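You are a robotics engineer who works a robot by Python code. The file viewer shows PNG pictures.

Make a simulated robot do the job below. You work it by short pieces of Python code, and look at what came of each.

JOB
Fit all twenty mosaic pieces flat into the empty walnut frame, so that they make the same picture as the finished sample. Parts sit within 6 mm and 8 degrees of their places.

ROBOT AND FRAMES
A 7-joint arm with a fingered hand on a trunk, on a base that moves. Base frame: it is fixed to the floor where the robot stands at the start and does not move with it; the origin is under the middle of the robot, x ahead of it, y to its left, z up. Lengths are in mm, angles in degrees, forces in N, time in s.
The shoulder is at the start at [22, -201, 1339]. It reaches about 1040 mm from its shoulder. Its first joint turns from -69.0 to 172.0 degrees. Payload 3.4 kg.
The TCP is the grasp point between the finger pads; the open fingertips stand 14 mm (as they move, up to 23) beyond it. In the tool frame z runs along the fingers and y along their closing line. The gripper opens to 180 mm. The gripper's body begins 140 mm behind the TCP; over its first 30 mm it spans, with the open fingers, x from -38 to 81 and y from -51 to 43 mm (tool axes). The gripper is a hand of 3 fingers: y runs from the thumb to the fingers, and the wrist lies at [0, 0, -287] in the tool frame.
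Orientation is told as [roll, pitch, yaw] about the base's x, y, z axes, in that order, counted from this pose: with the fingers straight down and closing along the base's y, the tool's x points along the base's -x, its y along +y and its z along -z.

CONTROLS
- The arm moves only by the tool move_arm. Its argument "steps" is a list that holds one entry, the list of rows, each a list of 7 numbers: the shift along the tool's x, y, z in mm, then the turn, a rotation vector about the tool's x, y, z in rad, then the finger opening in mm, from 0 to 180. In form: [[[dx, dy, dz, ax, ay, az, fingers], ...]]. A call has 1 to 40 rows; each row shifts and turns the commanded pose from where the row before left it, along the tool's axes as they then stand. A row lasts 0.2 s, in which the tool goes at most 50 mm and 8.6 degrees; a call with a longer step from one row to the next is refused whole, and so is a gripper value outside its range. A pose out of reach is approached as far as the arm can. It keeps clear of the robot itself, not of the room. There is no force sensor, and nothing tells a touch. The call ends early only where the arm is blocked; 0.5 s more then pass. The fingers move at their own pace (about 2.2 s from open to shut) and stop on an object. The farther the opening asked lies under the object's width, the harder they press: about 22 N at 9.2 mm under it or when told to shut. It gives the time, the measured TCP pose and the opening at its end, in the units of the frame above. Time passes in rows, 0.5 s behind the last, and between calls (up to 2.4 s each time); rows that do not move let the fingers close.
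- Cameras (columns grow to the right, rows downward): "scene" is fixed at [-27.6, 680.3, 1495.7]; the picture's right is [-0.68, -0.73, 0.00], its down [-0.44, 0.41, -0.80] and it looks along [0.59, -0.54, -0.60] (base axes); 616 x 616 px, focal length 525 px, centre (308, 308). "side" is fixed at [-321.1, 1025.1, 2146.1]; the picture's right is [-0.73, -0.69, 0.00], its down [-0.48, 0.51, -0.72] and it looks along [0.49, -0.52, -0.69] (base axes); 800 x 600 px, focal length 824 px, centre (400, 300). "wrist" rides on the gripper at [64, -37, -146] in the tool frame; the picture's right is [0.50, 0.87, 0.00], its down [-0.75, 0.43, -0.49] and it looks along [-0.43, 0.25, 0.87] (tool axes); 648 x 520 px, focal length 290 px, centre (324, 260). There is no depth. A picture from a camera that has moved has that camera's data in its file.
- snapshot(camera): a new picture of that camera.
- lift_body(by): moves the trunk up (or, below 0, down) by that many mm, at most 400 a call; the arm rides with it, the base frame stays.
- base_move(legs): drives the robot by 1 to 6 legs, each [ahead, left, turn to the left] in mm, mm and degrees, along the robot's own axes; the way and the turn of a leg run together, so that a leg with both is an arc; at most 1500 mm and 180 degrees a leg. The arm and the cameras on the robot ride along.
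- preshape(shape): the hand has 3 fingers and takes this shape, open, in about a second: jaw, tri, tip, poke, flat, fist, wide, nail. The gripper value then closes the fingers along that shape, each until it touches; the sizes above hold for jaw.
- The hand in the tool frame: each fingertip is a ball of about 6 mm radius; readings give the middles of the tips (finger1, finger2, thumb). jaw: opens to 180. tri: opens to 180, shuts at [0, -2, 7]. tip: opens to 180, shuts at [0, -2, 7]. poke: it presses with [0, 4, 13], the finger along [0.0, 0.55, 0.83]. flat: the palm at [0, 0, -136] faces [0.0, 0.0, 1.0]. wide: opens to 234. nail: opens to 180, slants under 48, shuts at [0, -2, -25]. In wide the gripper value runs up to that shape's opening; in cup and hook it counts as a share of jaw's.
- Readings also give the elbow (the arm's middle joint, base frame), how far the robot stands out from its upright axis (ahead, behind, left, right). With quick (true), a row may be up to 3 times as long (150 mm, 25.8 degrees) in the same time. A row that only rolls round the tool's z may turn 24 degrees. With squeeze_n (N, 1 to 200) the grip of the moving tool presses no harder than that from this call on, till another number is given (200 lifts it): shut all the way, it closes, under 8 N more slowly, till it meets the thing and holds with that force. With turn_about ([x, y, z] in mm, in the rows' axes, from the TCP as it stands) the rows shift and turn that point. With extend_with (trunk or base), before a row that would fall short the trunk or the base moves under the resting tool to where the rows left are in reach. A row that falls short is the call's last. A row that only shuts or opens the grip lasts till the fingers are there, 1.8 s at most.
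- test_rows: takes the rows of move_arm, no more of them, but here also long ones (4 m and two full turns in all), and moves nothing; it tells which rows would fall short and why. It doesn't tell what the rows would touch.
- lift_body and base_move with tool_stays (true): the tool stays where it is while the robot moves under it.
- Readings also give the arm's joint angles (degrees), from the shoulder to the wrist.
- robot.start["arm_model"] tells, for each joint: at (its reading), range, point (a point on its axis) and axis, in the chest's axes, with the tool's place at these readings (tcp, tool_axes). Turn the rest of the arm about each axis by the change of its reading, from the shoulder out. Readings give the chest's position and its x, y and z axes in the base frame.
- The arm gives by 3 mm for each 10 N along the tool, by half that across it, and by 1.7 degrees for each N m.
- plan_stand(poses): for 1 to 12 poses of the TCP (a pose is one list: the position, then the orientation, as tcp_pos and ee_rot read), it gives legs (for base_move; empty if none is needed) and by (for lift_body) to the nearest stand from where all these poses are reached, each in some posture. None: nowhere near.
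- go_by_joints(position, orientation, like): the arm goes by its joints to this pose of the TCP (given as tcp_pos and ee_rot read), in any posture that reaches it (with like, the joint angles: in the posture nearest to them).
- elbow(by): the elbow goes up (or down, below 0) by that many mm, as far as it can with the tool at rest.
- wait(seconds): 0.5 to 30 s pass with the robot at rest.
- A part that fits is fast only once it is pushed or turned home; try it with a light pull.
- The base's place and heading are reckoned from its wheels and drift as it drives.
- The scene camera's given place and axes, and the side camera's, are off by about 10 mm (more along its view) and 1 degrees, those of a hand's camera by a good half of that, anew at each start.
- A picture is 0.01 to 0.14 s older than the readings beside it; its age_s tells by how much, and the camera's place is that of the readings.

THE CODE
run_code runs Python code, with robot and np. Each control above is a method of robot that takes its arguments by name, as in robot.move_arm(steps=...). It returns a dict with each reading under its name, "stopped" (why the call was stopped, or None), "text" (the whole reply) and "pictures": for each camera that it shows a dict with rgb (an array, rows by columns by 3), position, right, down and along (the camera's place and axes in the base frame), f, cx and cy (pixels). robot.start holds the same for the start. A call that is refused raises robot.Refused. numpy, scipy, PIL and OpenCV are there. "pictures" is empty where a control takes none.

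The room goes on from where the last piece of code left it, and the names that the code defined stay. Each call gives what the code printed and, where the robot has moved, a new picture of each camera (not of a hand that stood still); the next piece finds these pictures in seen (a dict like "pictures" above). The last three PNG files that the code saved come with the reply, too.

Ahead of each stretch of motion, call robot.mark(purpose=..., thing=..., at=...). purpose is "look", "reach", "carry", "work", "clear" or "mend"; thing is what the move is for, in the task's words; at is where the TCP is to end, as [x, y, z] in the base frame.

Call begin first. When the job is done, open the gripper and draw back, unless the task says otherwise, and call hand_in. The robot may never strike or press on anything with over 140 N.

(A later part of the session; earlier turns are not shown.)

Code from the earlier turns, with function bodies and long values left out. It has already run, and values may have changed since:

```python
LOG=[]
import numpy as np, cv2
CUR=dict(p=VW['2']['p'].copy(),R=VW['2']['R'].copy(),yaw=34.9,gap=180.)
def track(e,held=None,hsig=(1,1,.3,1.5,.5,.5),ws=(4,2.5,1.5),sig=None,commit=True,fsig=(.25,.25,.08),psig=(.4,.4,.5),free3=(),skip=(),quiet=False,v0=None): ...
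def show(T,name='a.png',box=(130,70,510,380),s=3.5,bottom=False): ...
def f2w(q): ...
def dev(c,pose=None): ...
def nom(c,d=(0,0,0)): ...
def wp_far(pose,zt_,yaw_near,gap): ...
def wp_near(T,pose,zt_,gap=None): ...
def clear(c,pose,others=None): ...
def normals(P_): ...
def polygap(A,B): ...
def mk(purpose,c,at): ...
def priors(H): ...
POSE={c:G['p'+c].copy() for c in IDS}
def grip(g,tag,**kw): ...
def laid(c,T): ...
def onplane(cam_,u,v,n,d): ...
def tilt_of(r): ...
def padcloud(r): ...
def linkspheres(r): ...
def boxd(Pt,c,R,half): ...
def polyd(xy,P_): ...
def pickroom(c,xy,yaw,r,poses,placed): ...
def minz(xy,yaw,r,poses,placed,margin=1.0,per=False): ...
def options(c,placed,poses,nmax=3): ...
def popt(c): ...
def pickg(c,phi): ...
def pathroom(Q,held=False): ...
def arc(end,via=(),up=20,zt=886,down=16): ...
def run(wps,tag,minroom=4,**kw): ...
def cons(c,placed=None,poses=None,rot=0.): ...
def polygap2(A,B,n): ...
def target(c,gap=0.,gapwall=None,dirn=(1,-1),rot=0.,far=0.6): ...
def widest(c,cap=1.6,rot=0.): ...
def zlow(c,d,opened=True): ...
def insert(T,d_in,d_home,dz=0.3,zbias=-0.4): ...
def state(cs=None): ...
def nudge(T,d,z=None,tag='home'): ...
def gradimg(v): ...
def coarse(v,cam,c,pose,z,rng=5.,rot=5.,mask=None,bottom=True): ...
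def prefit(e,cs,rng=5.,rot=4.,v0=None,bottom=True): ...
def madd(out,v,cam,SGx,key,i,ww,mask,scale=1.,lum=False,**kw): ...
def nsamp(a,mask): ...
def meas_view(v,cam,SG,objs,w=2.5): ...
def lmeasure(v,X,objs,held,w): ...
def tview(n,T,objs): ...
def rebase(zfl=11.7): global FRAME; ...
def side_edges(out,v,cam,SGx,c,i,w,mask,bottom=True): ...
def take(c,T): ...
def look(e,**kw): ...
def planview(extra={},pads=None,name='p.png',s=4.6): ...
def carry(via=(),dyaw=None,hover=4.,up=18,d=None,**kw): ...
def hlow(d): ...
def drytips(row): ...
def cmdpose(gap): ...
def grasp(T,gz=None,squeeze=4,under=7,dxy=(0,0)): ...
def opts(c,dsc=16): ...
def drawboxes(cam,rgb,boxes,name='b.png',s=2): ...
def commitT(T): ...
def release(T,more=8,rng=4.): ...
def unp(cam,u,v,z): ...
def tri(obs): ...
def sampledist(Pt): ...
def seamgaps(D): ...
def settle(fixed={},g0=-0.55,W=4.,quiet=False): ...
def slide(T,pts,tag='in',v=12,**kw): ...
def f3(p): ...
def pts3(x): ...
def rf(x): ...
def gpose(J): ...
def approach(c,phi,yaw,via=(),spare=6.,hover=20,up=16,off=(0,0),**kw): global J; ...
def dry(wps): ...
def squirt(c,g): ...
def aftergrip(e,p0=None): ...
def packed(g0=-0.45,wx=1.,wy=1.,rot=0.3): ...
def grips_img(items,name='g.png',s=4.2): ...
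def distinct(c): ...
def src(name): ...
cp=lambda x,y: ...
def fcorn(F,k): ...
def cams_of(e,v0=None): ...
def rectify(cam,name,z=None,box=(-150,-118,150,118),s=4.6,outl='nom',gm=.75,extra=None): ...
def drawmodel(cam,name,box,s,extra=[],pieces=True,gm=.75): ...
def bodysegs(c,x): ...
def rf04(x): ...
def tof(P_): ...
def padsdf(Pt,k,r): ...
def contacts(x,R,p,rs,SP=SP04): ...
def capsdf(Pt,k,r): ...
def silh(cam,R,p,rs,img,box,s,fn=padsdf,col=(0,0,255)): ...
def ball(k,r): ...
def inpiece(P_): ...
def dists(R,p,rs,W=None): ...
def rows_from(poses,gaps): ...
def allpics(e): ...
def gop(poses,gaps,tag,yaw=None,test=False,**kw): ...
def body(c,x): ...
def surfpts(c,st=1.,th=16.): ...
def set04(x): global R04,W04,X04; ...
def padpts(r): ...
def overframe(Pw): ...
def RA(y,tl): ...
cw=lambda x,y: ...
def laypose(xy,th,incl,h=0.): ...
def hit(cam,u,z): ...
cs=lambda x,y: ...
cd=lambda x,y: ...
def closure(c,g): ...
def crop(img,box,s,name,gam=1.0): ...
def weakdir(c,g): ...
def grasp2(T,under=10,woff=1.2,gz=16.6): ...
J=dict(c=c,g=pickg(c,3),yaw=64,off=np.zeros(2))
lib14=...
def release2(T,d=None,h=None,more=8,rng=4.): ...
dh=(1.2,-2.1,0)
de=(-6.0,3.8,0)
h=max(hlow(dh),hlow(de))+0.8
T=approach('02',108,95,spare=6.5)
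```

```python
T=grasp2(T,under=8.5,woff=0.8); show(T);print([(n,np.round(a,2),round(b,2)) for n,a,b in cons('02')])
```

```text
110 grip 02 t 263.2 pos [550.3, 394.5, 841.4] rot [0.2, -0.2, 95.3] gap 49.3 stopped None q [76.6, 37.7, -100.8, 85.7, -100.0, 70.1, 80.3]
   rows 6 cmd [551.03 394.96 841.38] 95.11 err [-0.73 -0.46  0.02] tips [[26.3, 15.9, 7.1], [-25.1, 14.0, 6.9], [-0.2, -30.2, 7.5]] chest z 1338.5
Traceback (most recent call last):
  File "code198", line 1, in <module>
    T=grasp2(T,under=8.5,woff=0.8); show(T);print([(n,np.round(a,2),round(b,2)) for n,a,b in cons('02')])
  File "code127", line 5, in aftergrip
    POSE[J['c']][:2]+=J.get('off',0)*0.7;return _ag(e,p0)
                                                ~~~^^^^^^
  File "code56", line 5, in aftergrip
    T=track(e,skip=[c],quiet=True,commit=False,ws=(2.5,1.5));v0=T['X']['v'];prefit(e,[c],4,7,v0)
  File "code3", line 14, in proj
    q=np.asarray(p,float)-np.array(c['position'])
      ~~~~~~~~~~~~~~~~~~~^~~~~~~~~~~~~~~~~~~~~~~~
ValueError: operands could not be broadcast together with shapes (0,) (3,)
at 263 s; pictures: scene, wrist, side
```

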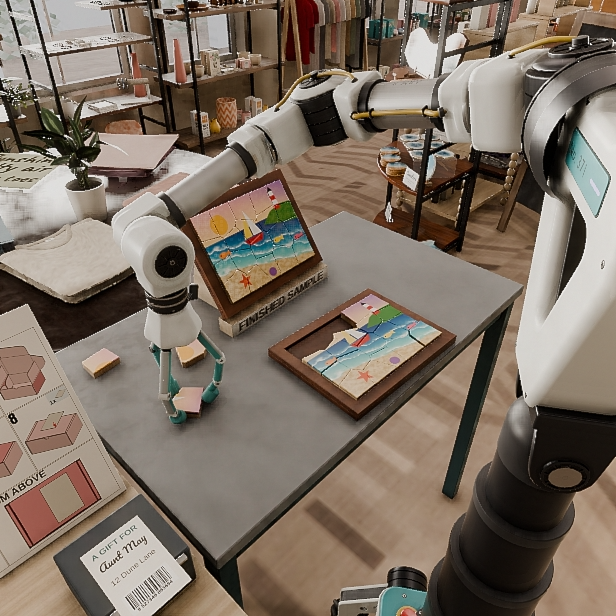

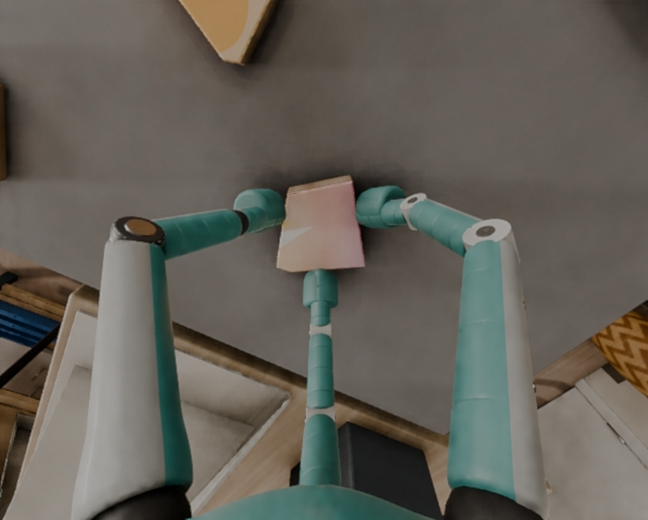

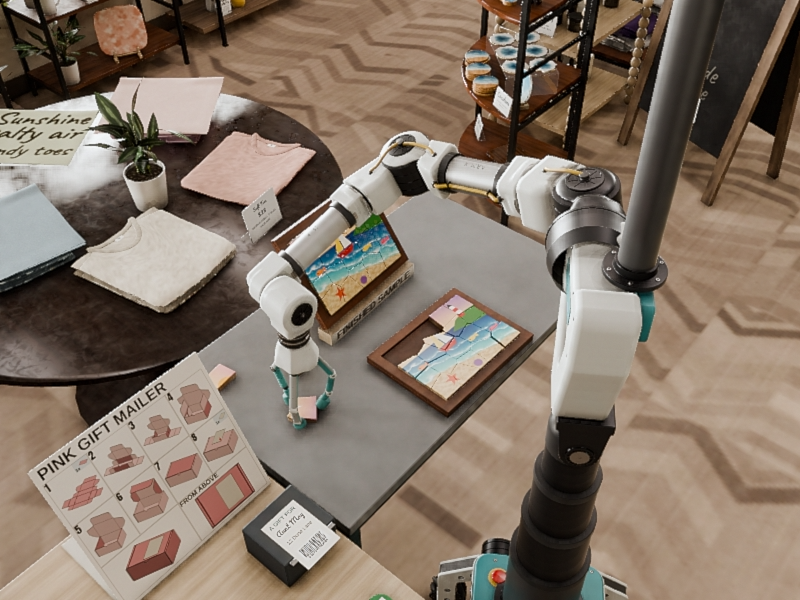

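```python
lib14+='''
def aftergrip(e):
    c=J['c'];p0=POSE[c].copy()
    try: v0=track(e,skip=[c],quiet=True,commit=False,ws=(2.5,1.5))['X']['v']
    except ValueError: v0=np.zeros(6)
    prefit(e,[c],4,7,v0);T=track(e,sig={c:(1.5,1.5,2)},ws=(2,1.5),v0=v0);take(c,T)
    print('  shift',POSE[c]-p0,'edges',sum(m[0]=='t'+c for m in T['ms']));return T
'''
open('lib14.py','w').write(lib14);exec(lib14)
e=LOG[-1];T=aftergrip(e);show(T);print(e['finger_gap']-CUR['gap'],[(n,np.round(a,2),round(b,2)) for n,a,b in cons('02')])
```

```text
coarse 02 [-0.8 -0.8  0. ]
  tcp [550.45 394.22 841.79] eu [ 0.21 -0.18 95.32] dv [ 0.03 -0.02  0.18  0.01 -0.01  0.  ] | n 6 med 0.08 out 0 frame d [0. 0. 0.] dz [0.]
  moved {}
held [ 0.39 -2.   17.03 41.53  0.21  0.18]
  shift [-0.89 -0.72 -0.25] edges 5
5.664999041395333 [('T', array([0., 1.]), np.float64(0.33)), ('03', array([ 0.99, -0.12]), np.float64(1.4)), ('13', array([ 0.84, -0.54]), np.float64(-1.08)), ('12', array([-0.4 , -0.92]), np.float64(1.01))]
at 263 s; pictures: a.png
```

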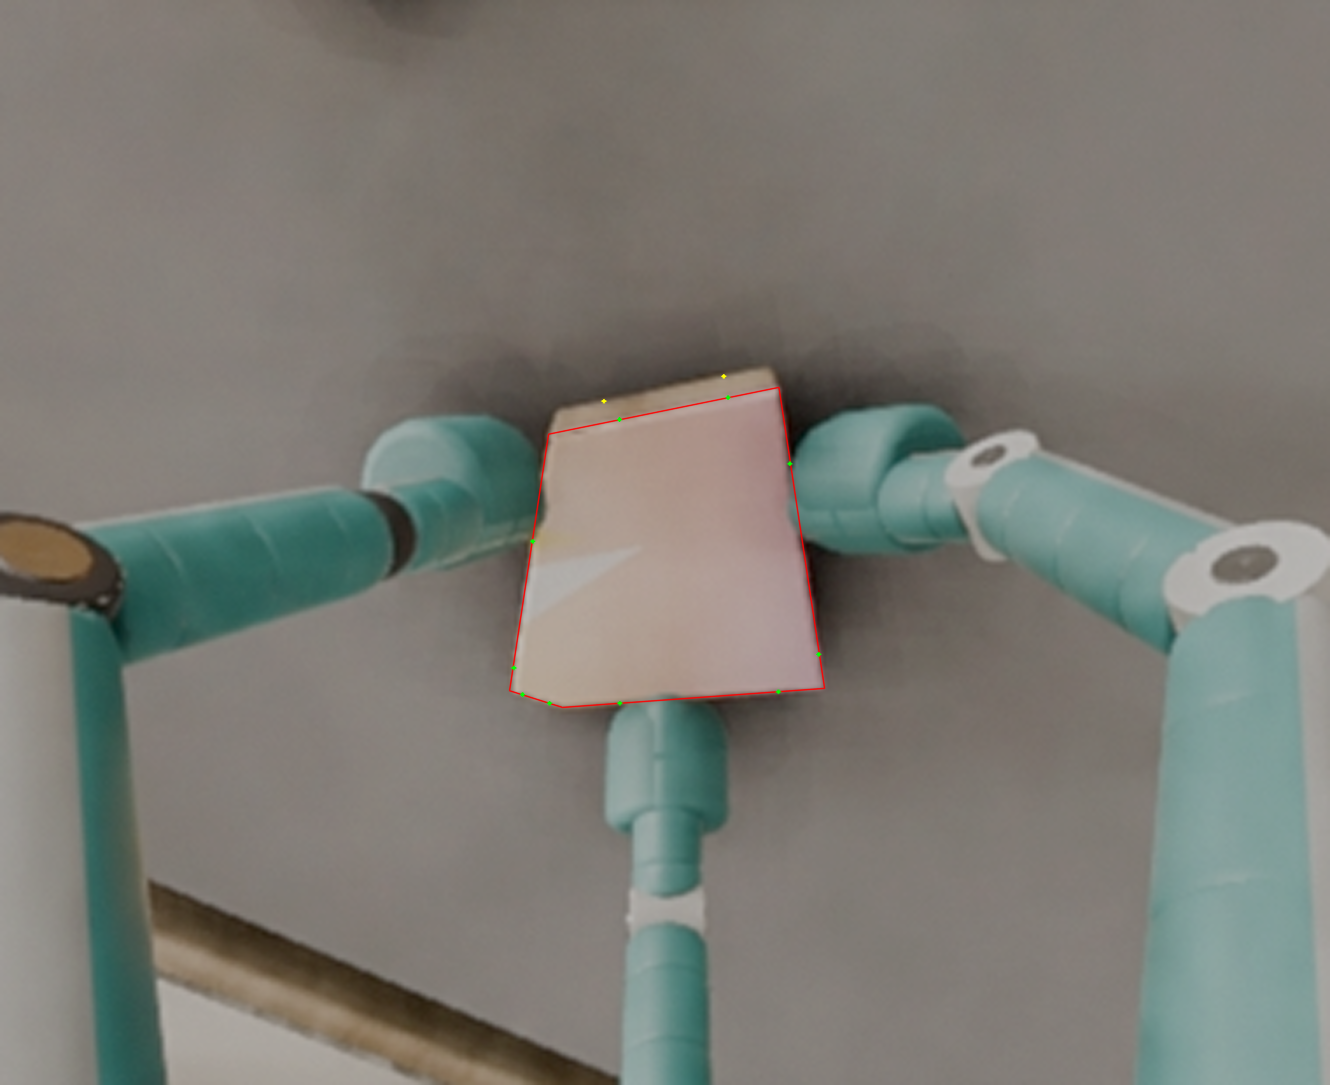

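```python
T=carry(d=(-2.0,2.5,0),hover=24)
if T: show(T);print(LOG[-1]['finger_gap']-CUR['gap'])
```

```text
entry (-2.0, 2.5, 0) {'T': -2.17, '03': 3.71, '13': 1.96, '12': 2.5} home [-1.44 -0.8   0.  ]
111 hover 02 t 267.7 pos [509.2, 61.4, 890.5] rot [-0.2, -0.1, -131.1] gap 50.1 stopped None q [80.2, 90.7, -106.7, 121.2, -104.6, 67.3, -70.7]
   rows 20 cmd [509.88  61.93 891.42] 228.77 err [-0.68 -0.53 -0.92] tips [[27.1, 14.7, 5.9], [-25.1, 14.0, 6.9], [0.3, -30.9, 7.5]] chest z 1338.8
  tcp [509.62  61.68 890.32] eu [  -0.28   -0.08 -131.09] dv [ 0.52 -0.31 -0.14 -0.01  0.02  0.04] | n 64 med 0.26 out 1 frame d [-0.01  0.29  0.02] dz [0.44]
  held [ 0.57 -2.4  17.11 41.57  0.05  0.24] +- [0.24 0.22 0.28 0.2  0.5  0.54] change [ 0.18 -0.4   0.08  0.03 -0.17  0.06] edges 4 
   world [508.11  63.72 -89.53] top 873.22 lean [ 0.14 -0.34]
  moved {}
  dev [-1.87  1.98  0.15] gaps {'T': -1.73, '03': 3.82, '13': 1.92, '12': 2.01} bottom over floor 36.8
6.4649990413953375
at 268 s; pictures: scene, wrist, side, a.png
```

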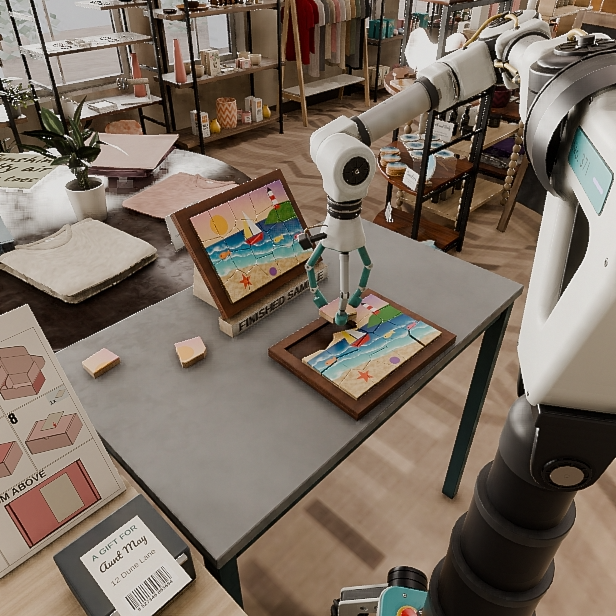

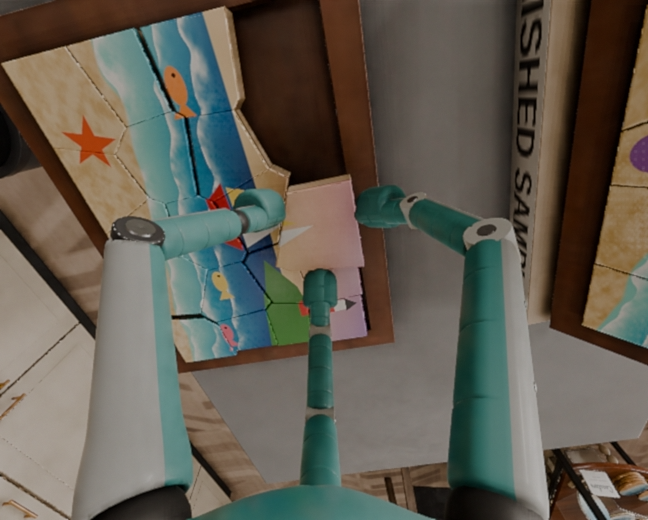

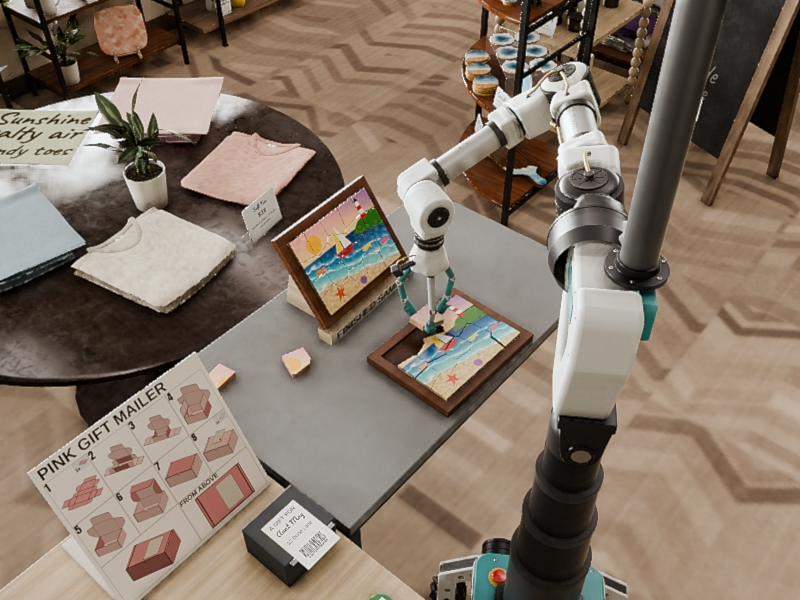

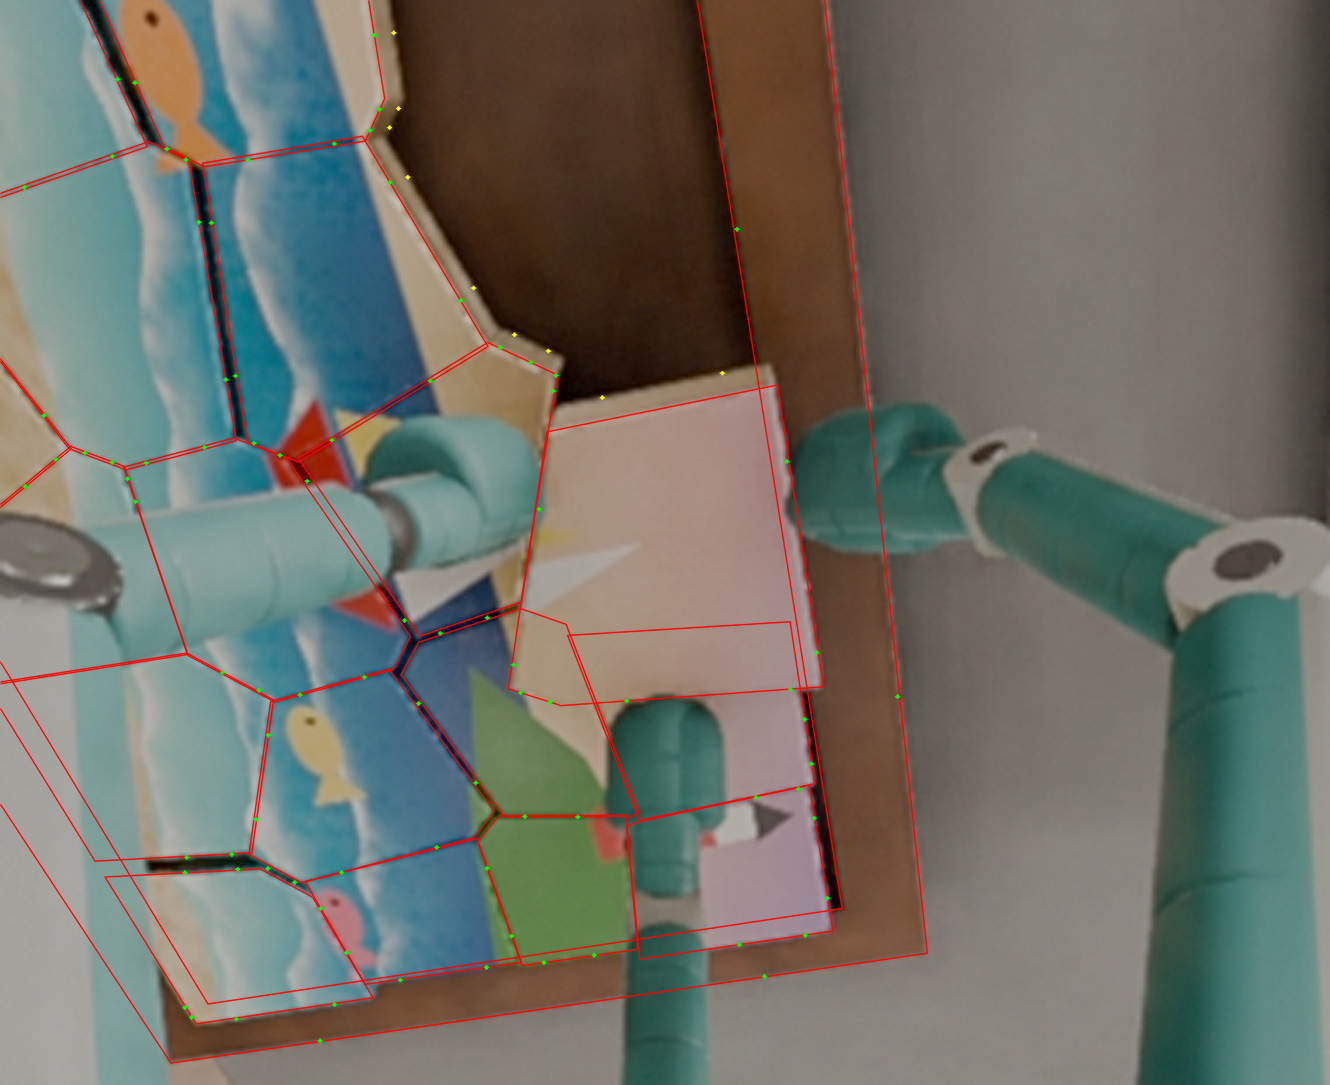

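```python
dh=(1.7,-2.5,0);de=(-1.9,2.2,0);h=max(hlow(dh),hlow(de))+0.9;print(h,clear('02',nom('02',de)),clear('02',nom('02',dh)))
T=slide(T,[(de,26),(de,17),(de,11.5),(de,h),((-1.0,0.9,0),h),((0.4,-0.9,0),h),(dh,h)],v=14);show(T);state(['03','04','13','14','12','23','24']);print(LOG[-1]['finger_gap']-CUR['gap'])
```

```text
9.091582108826879 {'T': -1.87, '03': 3.92, '13': 2.1, '12': 2.26} {'T': 2.83, '03': -0.24, '13': -3.48, '12': -0.61}
112 in 02 t 269.8 pos [504.7, 57.8, 862.1] rot [-0.3, 0.0, -131.2] gap 49.4 stopped None q [77.3, 89.3, -108.3, 119.7, -107.0, 63.4, -69.4]
   rows 9 tips [[27.2, 14.4, 7.3], [-25.1, 14.0, 6.9], [0.3, -30.9, 7.5]]
  settled {'14': [1.1, -0.1, 1.1], '13': [1.3, -1.3, 1.1]}
  tcp [505.32  58.8  863.21] eu [  -0.35   -0.02 -131.18] dv [0.8  0.11 0.55 0.02 0.04 0.08] | n 63 med 0.29 out 1 frame d [-0.02  0.07 -0.04] dz [0.48]
  held [ 0.94 -2.21 17.15 41.97  0.13  0.39] +- [0.21 0.19 0.28 0.2  0.48 0.49] change [0.34 0.21 0.12 0.41 0.   0.18] edges 5 
   world [504.19  61.02 -89.21] top 846.07 lean [ 0.12 -0.59]
  moved {'10': [-0.1, -0.2, -0.4], '13': [0.2, -0.4, -0.1]}
  dev [ 0.83 -1.93  0.5 ] gaps {'T': 2.01, '03': 0.66, '13': -0.39, '12': -0.4} bottom over floor 9.6
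  settled {}
   03 dev [ 1.45 -1.56 -0.62] {'T': 1.67, '04': -0.07, '13': -0.13}
   04 dev [ 1.13 -3.1  -0.06] {'T': 3.41, 'R': -0.7, '14': -0.1, '13': 1.03, '03': -0.07}
   13 dev [-0.09 -1.51  0.41] {'03': -0.13, '04': 1.03, '14': -0.57, '23': -0.32, '22': 2.36, '12': 2.59}
   14 dev [-1.42 -2.28  0.4 ] {'04': -0.1, 'R': 1.75, '24': -0.53, '23': 2.14, '13': -0.57}
   12 dev [-2.54  0.46 -0.13] {'13': 2.59, '22': 2.05, '11': -0.56}
   23 dev [-4.02 -1.94 -0.21] {'13': -0.32, '14': 2.14, '24': 0.1, '34': 2.42, '33': -0.53, '22': -0.38}
   24 dev [-4.48 -1.42 -0.4 ] {'14': -0.53, 'R': 4.79, '34': -0.06, '23': 0.1}
5.764999041395335
at 270 s; pictures: scene, wrist, side, a.png
```

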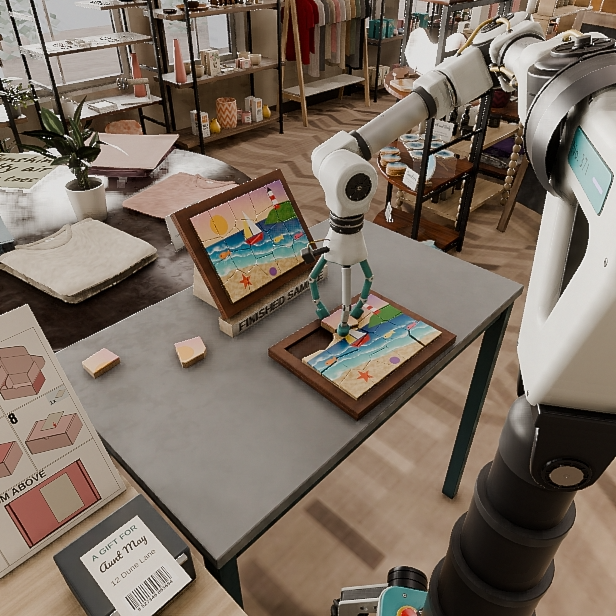

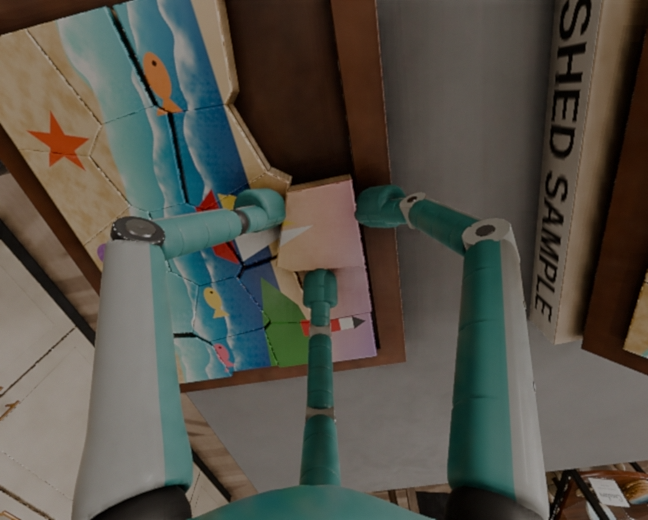

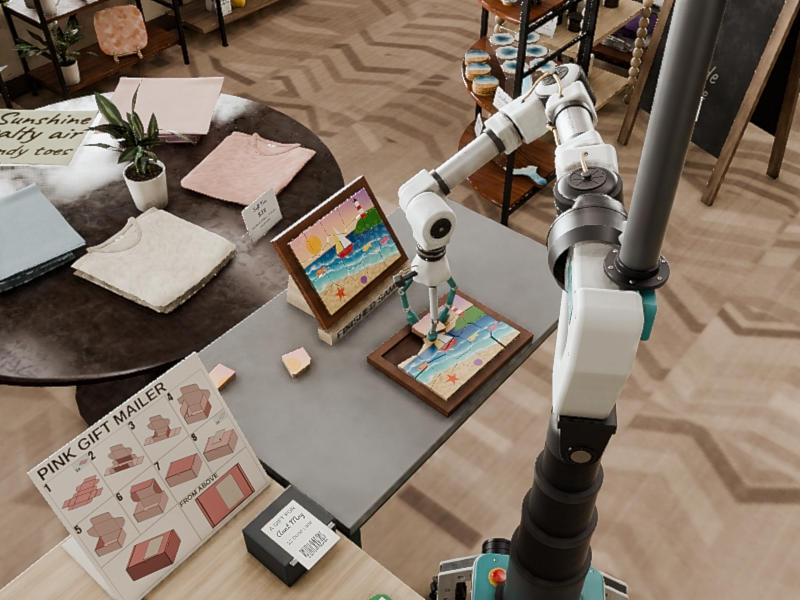

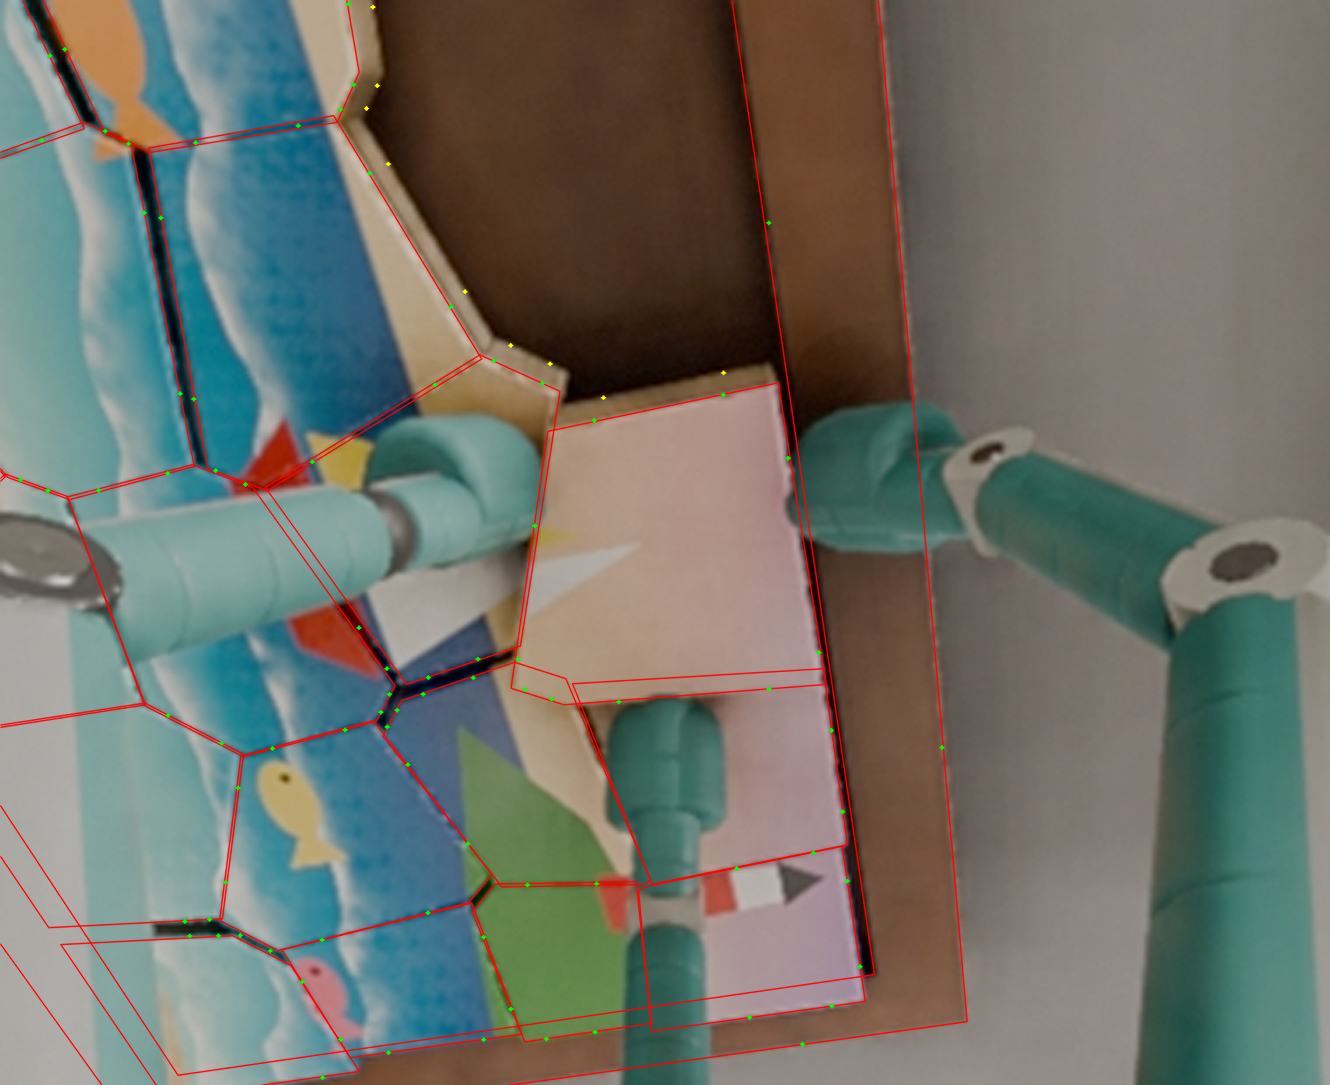

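```python
T=release(T,more=7);settle();show(T);state(['02','03','04','13','14','12','11','10']);print([(n,np.round(a,2),round(b,2)) for n,a,b in cons('01')]);opts('01')
```

```text
113 open 02 t 270.9 pos [504.6, 57.5, 862.2] rot [-0.2, -0.1, -131.4] gap 54.8 stopped None q [77.3, 89.3, -108.3, 119.7, -107.0, 63.4, -69.4]
   tips [[28.7, 15.9, 6.7], [-29.9, 15.9, 7.1], [-1.0, -33.0, 7.4]]
  coarse 02 [0.8 2.4 0. ]
  tcp [505.23  58.59 863.3 ] eu [  -0.33   -0.06 -131.22] dv [0.75 0.19 0.56 0.06 0.05 0.14] | n 65 med 0.23 out 1 frame d [-0.03  0.04 -0.03] dz [0.45]
  moved {'02': [0.4, -0.2, -0.2]}
   02 dev [-1.37 -0.64  0.33] {'T': 0.81, '03': 3.22, '13': 2.18, '12': -0.4}
  settled {}
   02 dev [-1.37 -0.64  0.33] {'T': 0.81, '03': 3.22, '13': 2.14, '12': -0.38}
   03 dev [ 1.54 -1.57 -0.47] {'T': 1.74, '04': -0.1, '13': -0.07, '02': 3.22}
   04 dev [ 1.16 -3.09 -0.01] {'T': 3.41, 'R': -0.7, '14': -0.09, '13': 0.97, '03': -0.1}
   13 dev [ 0.01 -1.51  0.38] {'02': 2.14, '03': -0.07, '04': 0.97, '14': -0.56, '23': -0.26, '22': 2.39, '12': 2.57}
   14 dev [-1.31 -2.25  0.37] {'04': -0.09, 'R': 1.65, '24': -0.54, '23': 2.24, '13': -0.56}
   12 dev [-2.44  0.54 -0.32] {'02': -0.38, '13': 2.57, '22': 1.94, '11': -0.55}
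   11 dev [-1.34  0.82 -0.3 ] {'12': -0.55, '22': 0.18, '21': 2.3, '10': -0.55}
   10 dev [-0.27  1.23 -0.53] {'11': -0.55, '21': 0.43, '20': 2.74, 'L': -0.03}
[('T', array([0., 1.]), np.float64(0.33)), ('02', array([1., 0.]), np.float64(-0.96)), ('12', array([ 0.81, -0.59]), np.float64(-1.73)), ('11', array([ 0.28, -0.96]), np.float64(-0.72)), ('10', array([-0.7 , -0.72]), np.float64(-0.14))]
phi  76 r 34.1 mg 4.0 off [14. 18.  8.] sc 30 drop [ 2.5  9.1 -4.8] | 59->76 (thumb 70) room 36 sample; 179->196 (thumb 190) room 36 sample; 299->316 (thumb 310) room 36 sample; 
phi  80 r 34.1 mg 5.5 off [10. 22.  4.] sc 31 drop [2.5 9.1 4.8] | 63->80 (thumb 74) room 41 sample; 183->200 (thumb 194) room 41 sample; 303->320 (thumb 314) room 41 sample; 
phi  84 r 34.4 mg 6.9 off [ 6. 26.  0.] sc 33 drop [2.5 9.1 8.1] | 67->84 (thumb 78) room 37 sample; 187->204 (thumb 198) room 46 sample; 307->324 (thumb 318) room 46 sample; 
phi  72 r 34.2 mg 2.6 off [18. 14. 12.] sc 35 drop [ 2.5  9.1 -4.8] | 55->72 (thumb 66) room 31 sample; 175->192 (thumb 186) room 31 sample; 295->312 (thumb 306) room 31 sample; 
phi  29 r 36.6 mg 6.7 off [29. 29. 17.] sc 38 drop [9.1 9.1 2.5] | 12->29 (thumb 23) room 8 sample; 132->149 (thumb 143) room 8 sample; 252->269 (thumb 263) room 8 sample; 
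phi  88 r 34.8 mg 6.3 off [ 2. 30.  4.] sc 41 drop [2.5 9.1 9.1] | 71->88 (thumb 82) room 32 sample; 191->208 (thumb 202) room 46 sample; 311->328 (thumb 322) room 46 sample; 
phi  25 r 36.7 mg 5.6 off [25. 33. 21.] sc 45 drop [9.1 9.1 2.5] | 8->25 (thumb 19) room 10 sample; 128->145 (thumb 139) room 10 sample; 248->265 (thumb 259) room 10 sample;
at 271 s; pictures: scene, wrist, side, a.png
```

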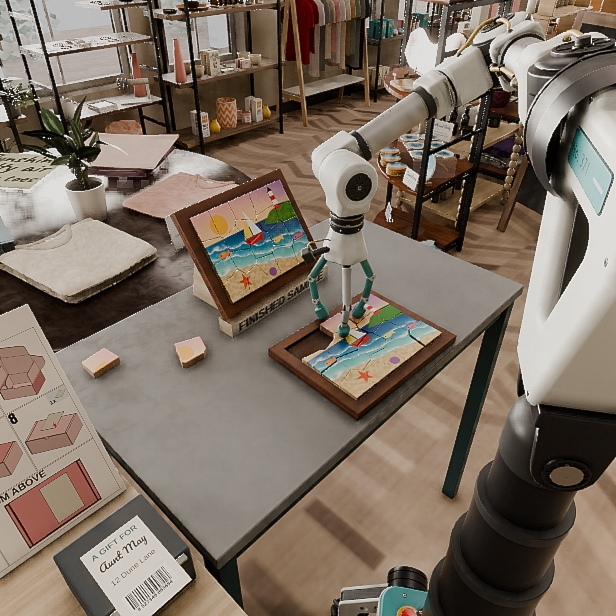

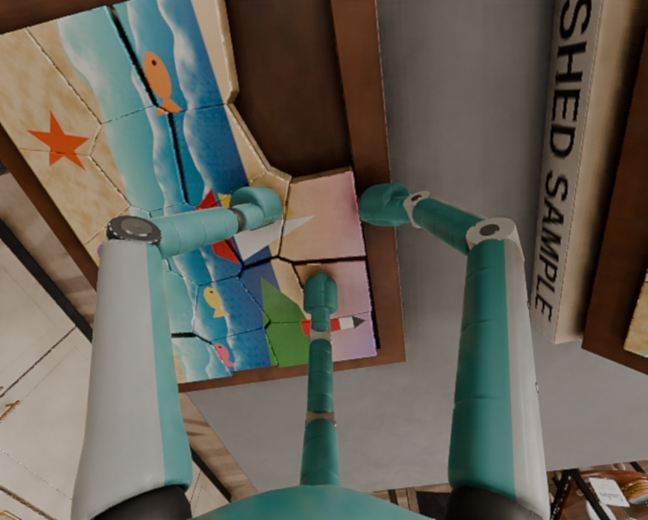

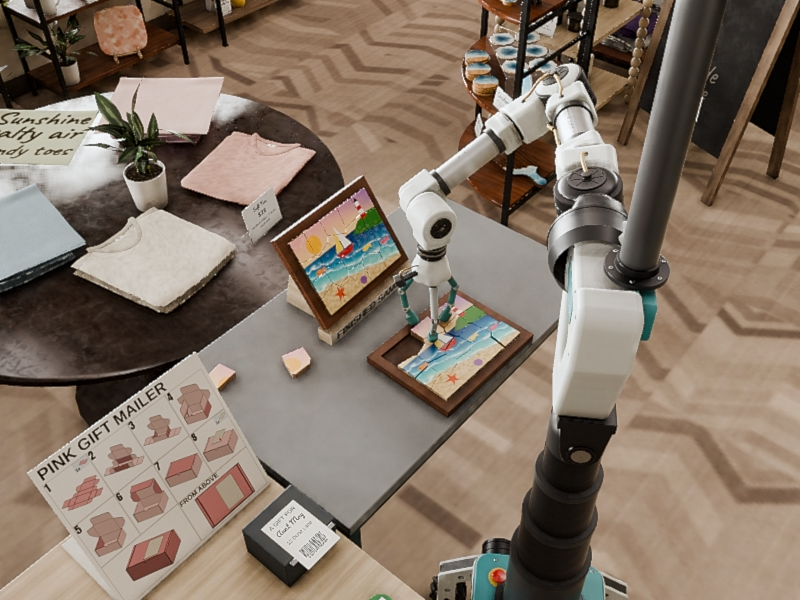

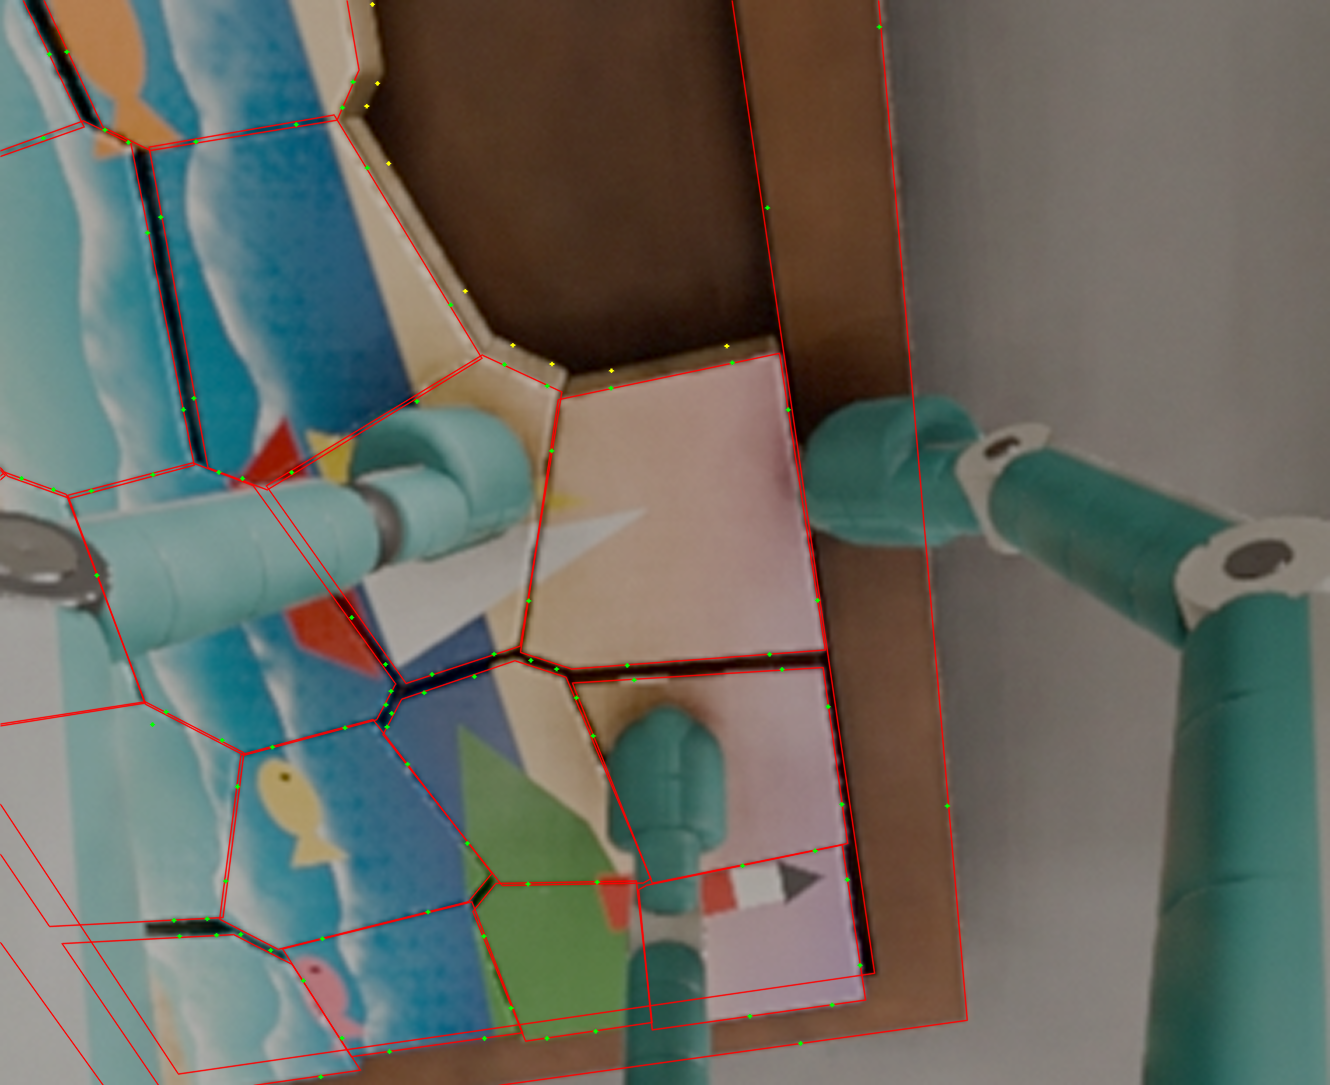

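```python
T=approach('01',80,183,via=[(560,285)],spare=6.5);
if T: show(T)
```

```text
room (np.float64(40.95670107860666), 'sample') yaw 183.27061997976472 open 69.25177511140005
114 above 01 t 273.5 pos [660.1, 313.8, 860.3] rot [0.2, -0.4, -176.7] gap 69.7 stopped None q [80.7, 47.3, -103.4, 78.0, -92.5, 69.0, -26.5]
   rows 11 cmd [659.67 313.17 860.96] 183.27 err [ 0.43  0.63 -0.66] tips [[35.3, 20.0, 8.4], [-35.7, 20.4, 7.4], [-0.1, -40.9, 6.9]] chest z 1335.8
  coarse 01 [0.4 0.4 0. ]
  tcp [660.11 313.35 860.49] eu [   0.11   -0.34 -176.69] dv [ 0.71 -0.05  0.01  0.09 -0.    0.04] | n 32 med 0.43 out 0 frame d [ 0.02 -0.09 -0.  ] dz [0.21]
  moved {'01': [-0.4, 0.0, -0.1]}
at 274 s; pictures: scene, wrist, side, a.png
```

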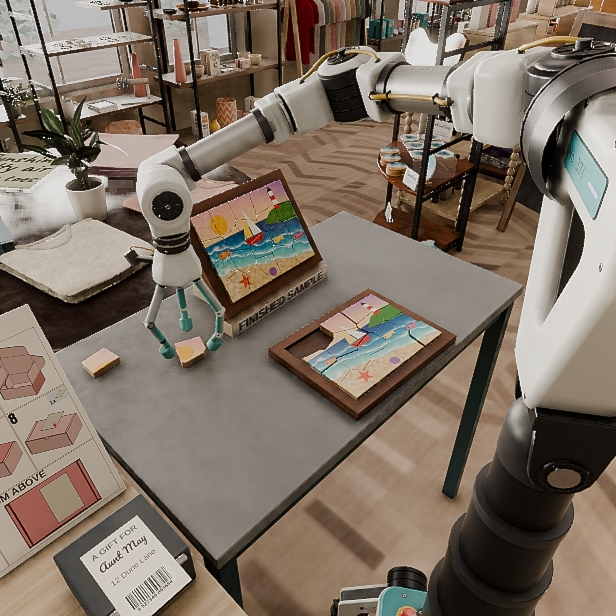

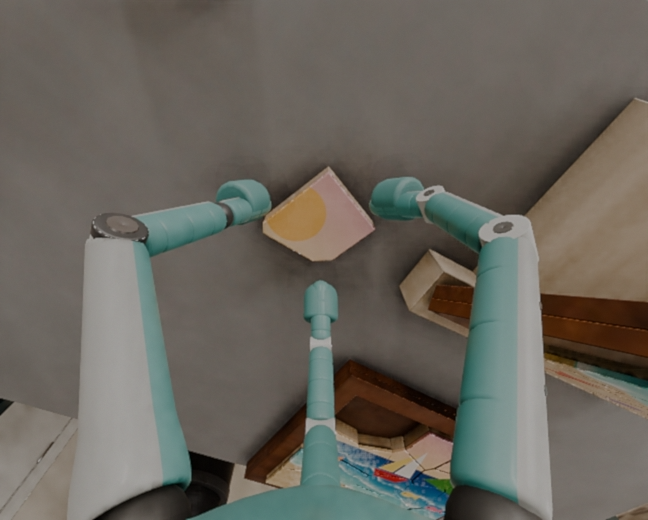

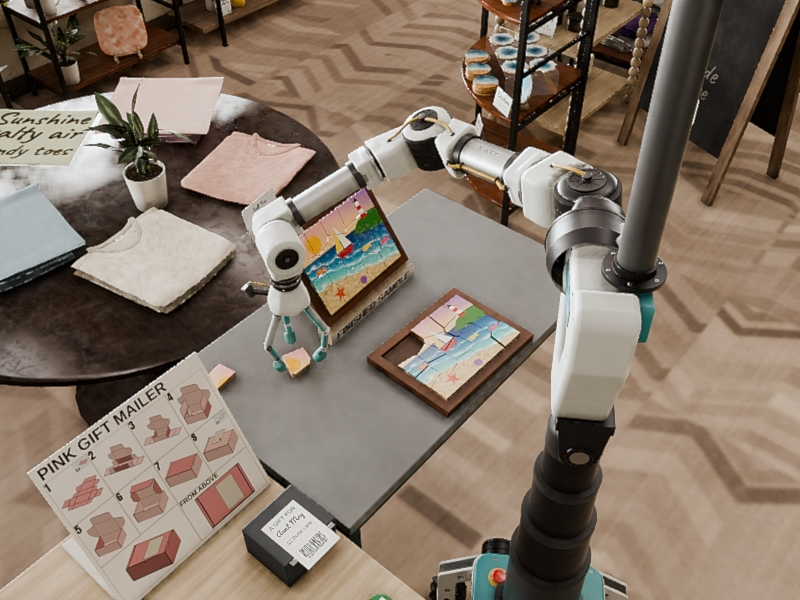

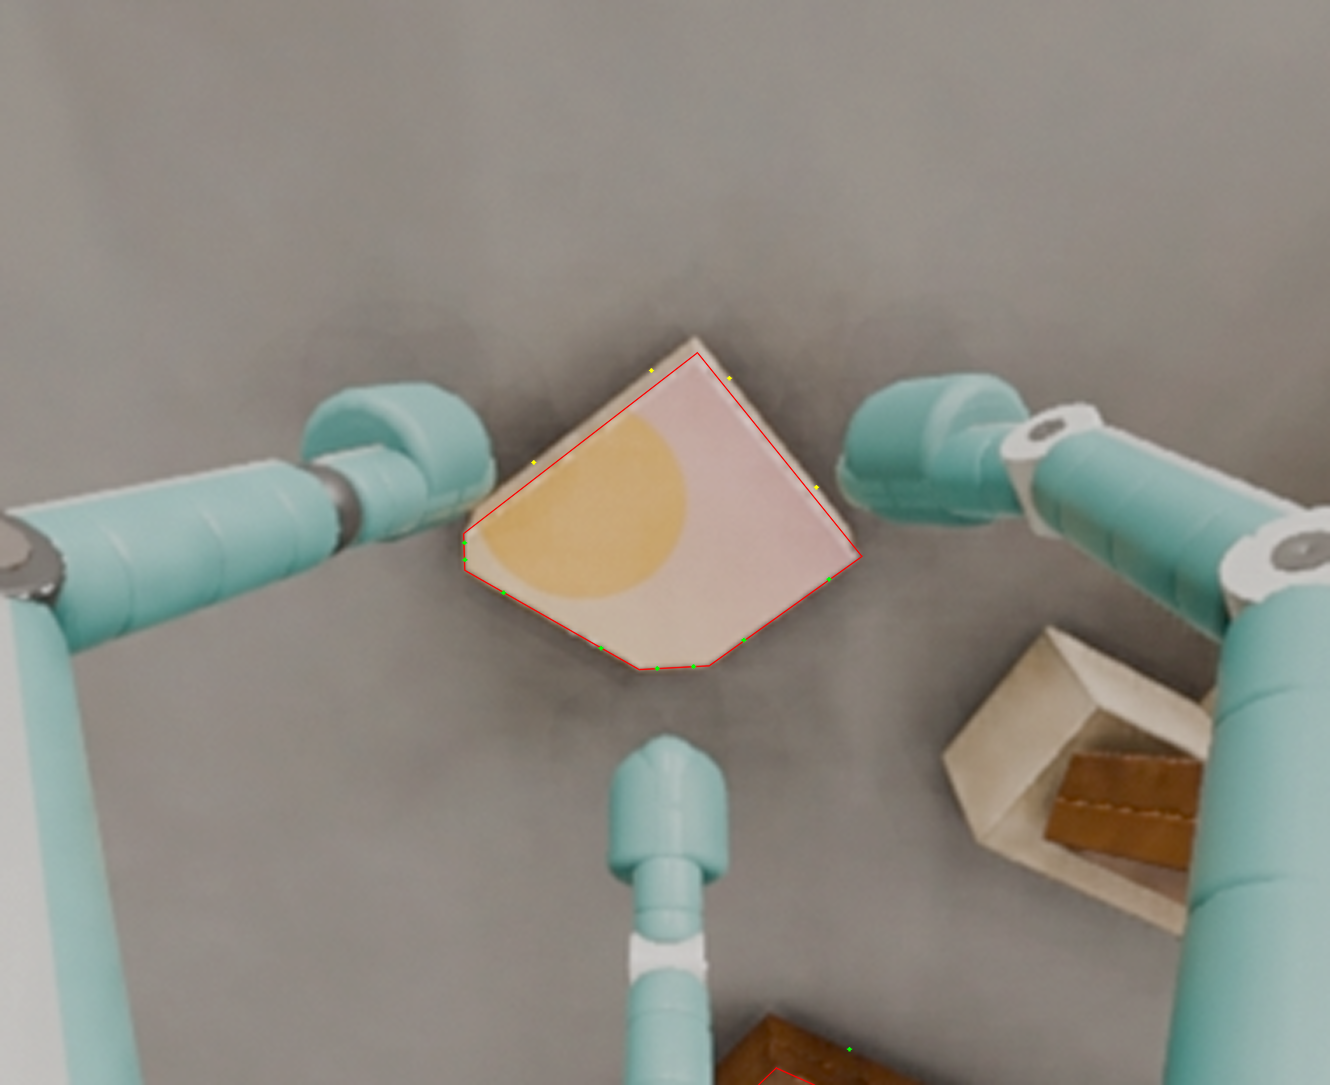

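```python
T=grasp2(T,under=8.5,woff=0.5); show(T)
for d in [(-2.6,3.4,0),(-2.4,4.0,0),(2,-1.6,0)]: print(d,clear('01',nom('01',d)))
```

```text
115 grip 01 t 275.6 pos [658.5, 312.2, 840.3] rot [0.1, -0.2, -176.8] gap 52.7 stopped None q [78.9, 46.4, -103.6, 76.5, -93.2, 67.1, -26.8]
   rows 6 cmd [659.66 313.21 841.49] 183.16 err [-1.16 -1.01 -1.19] tips [[28.6, 15.7, 7.2], [-27.8, 15.8, 6.7], [0.7, -31.0, 7.0]] chest z 1335.8
  coarse 01 [ 0.  -1.2  1. ]
  tcp [659.93 313.48 840.42] eu [   0.08   -0.08 -176.68] dv [ 0.89  0.42 -0.03  0.05 -0.07  0.07] | n 23 med 0.40 out 0 frame d [-0.1   0.01 -0.01] dz [0.14]
  moved {'01': [-0.0, 0.4, -0.6]}
held [-1.7   0.63 15.67 70.31  0.08  0.08]
  shift [-0.04 -0.84  0.42] edges 4
  SQUEEZE read-cmd 4.9 r-rc [2.8 2.1 1.1]
(-2.6, 3.4, 0) {'T': -3.07, '02': 1.64, '12': 2.38, '11': 3.27, '10': 0.48}
(-2.4, 4.0, 0) {'T': -3.67, '02': 1.44, '12': 2.58, '11': 3.79, '10': 1.05}
(2, -1.6, 0) {'T': 1.93, '02': -2.96, '12': -4.29, '11': -2.81, '10': 0.13}
at 276 s; pictures: scene, wrist, side, a.png
```

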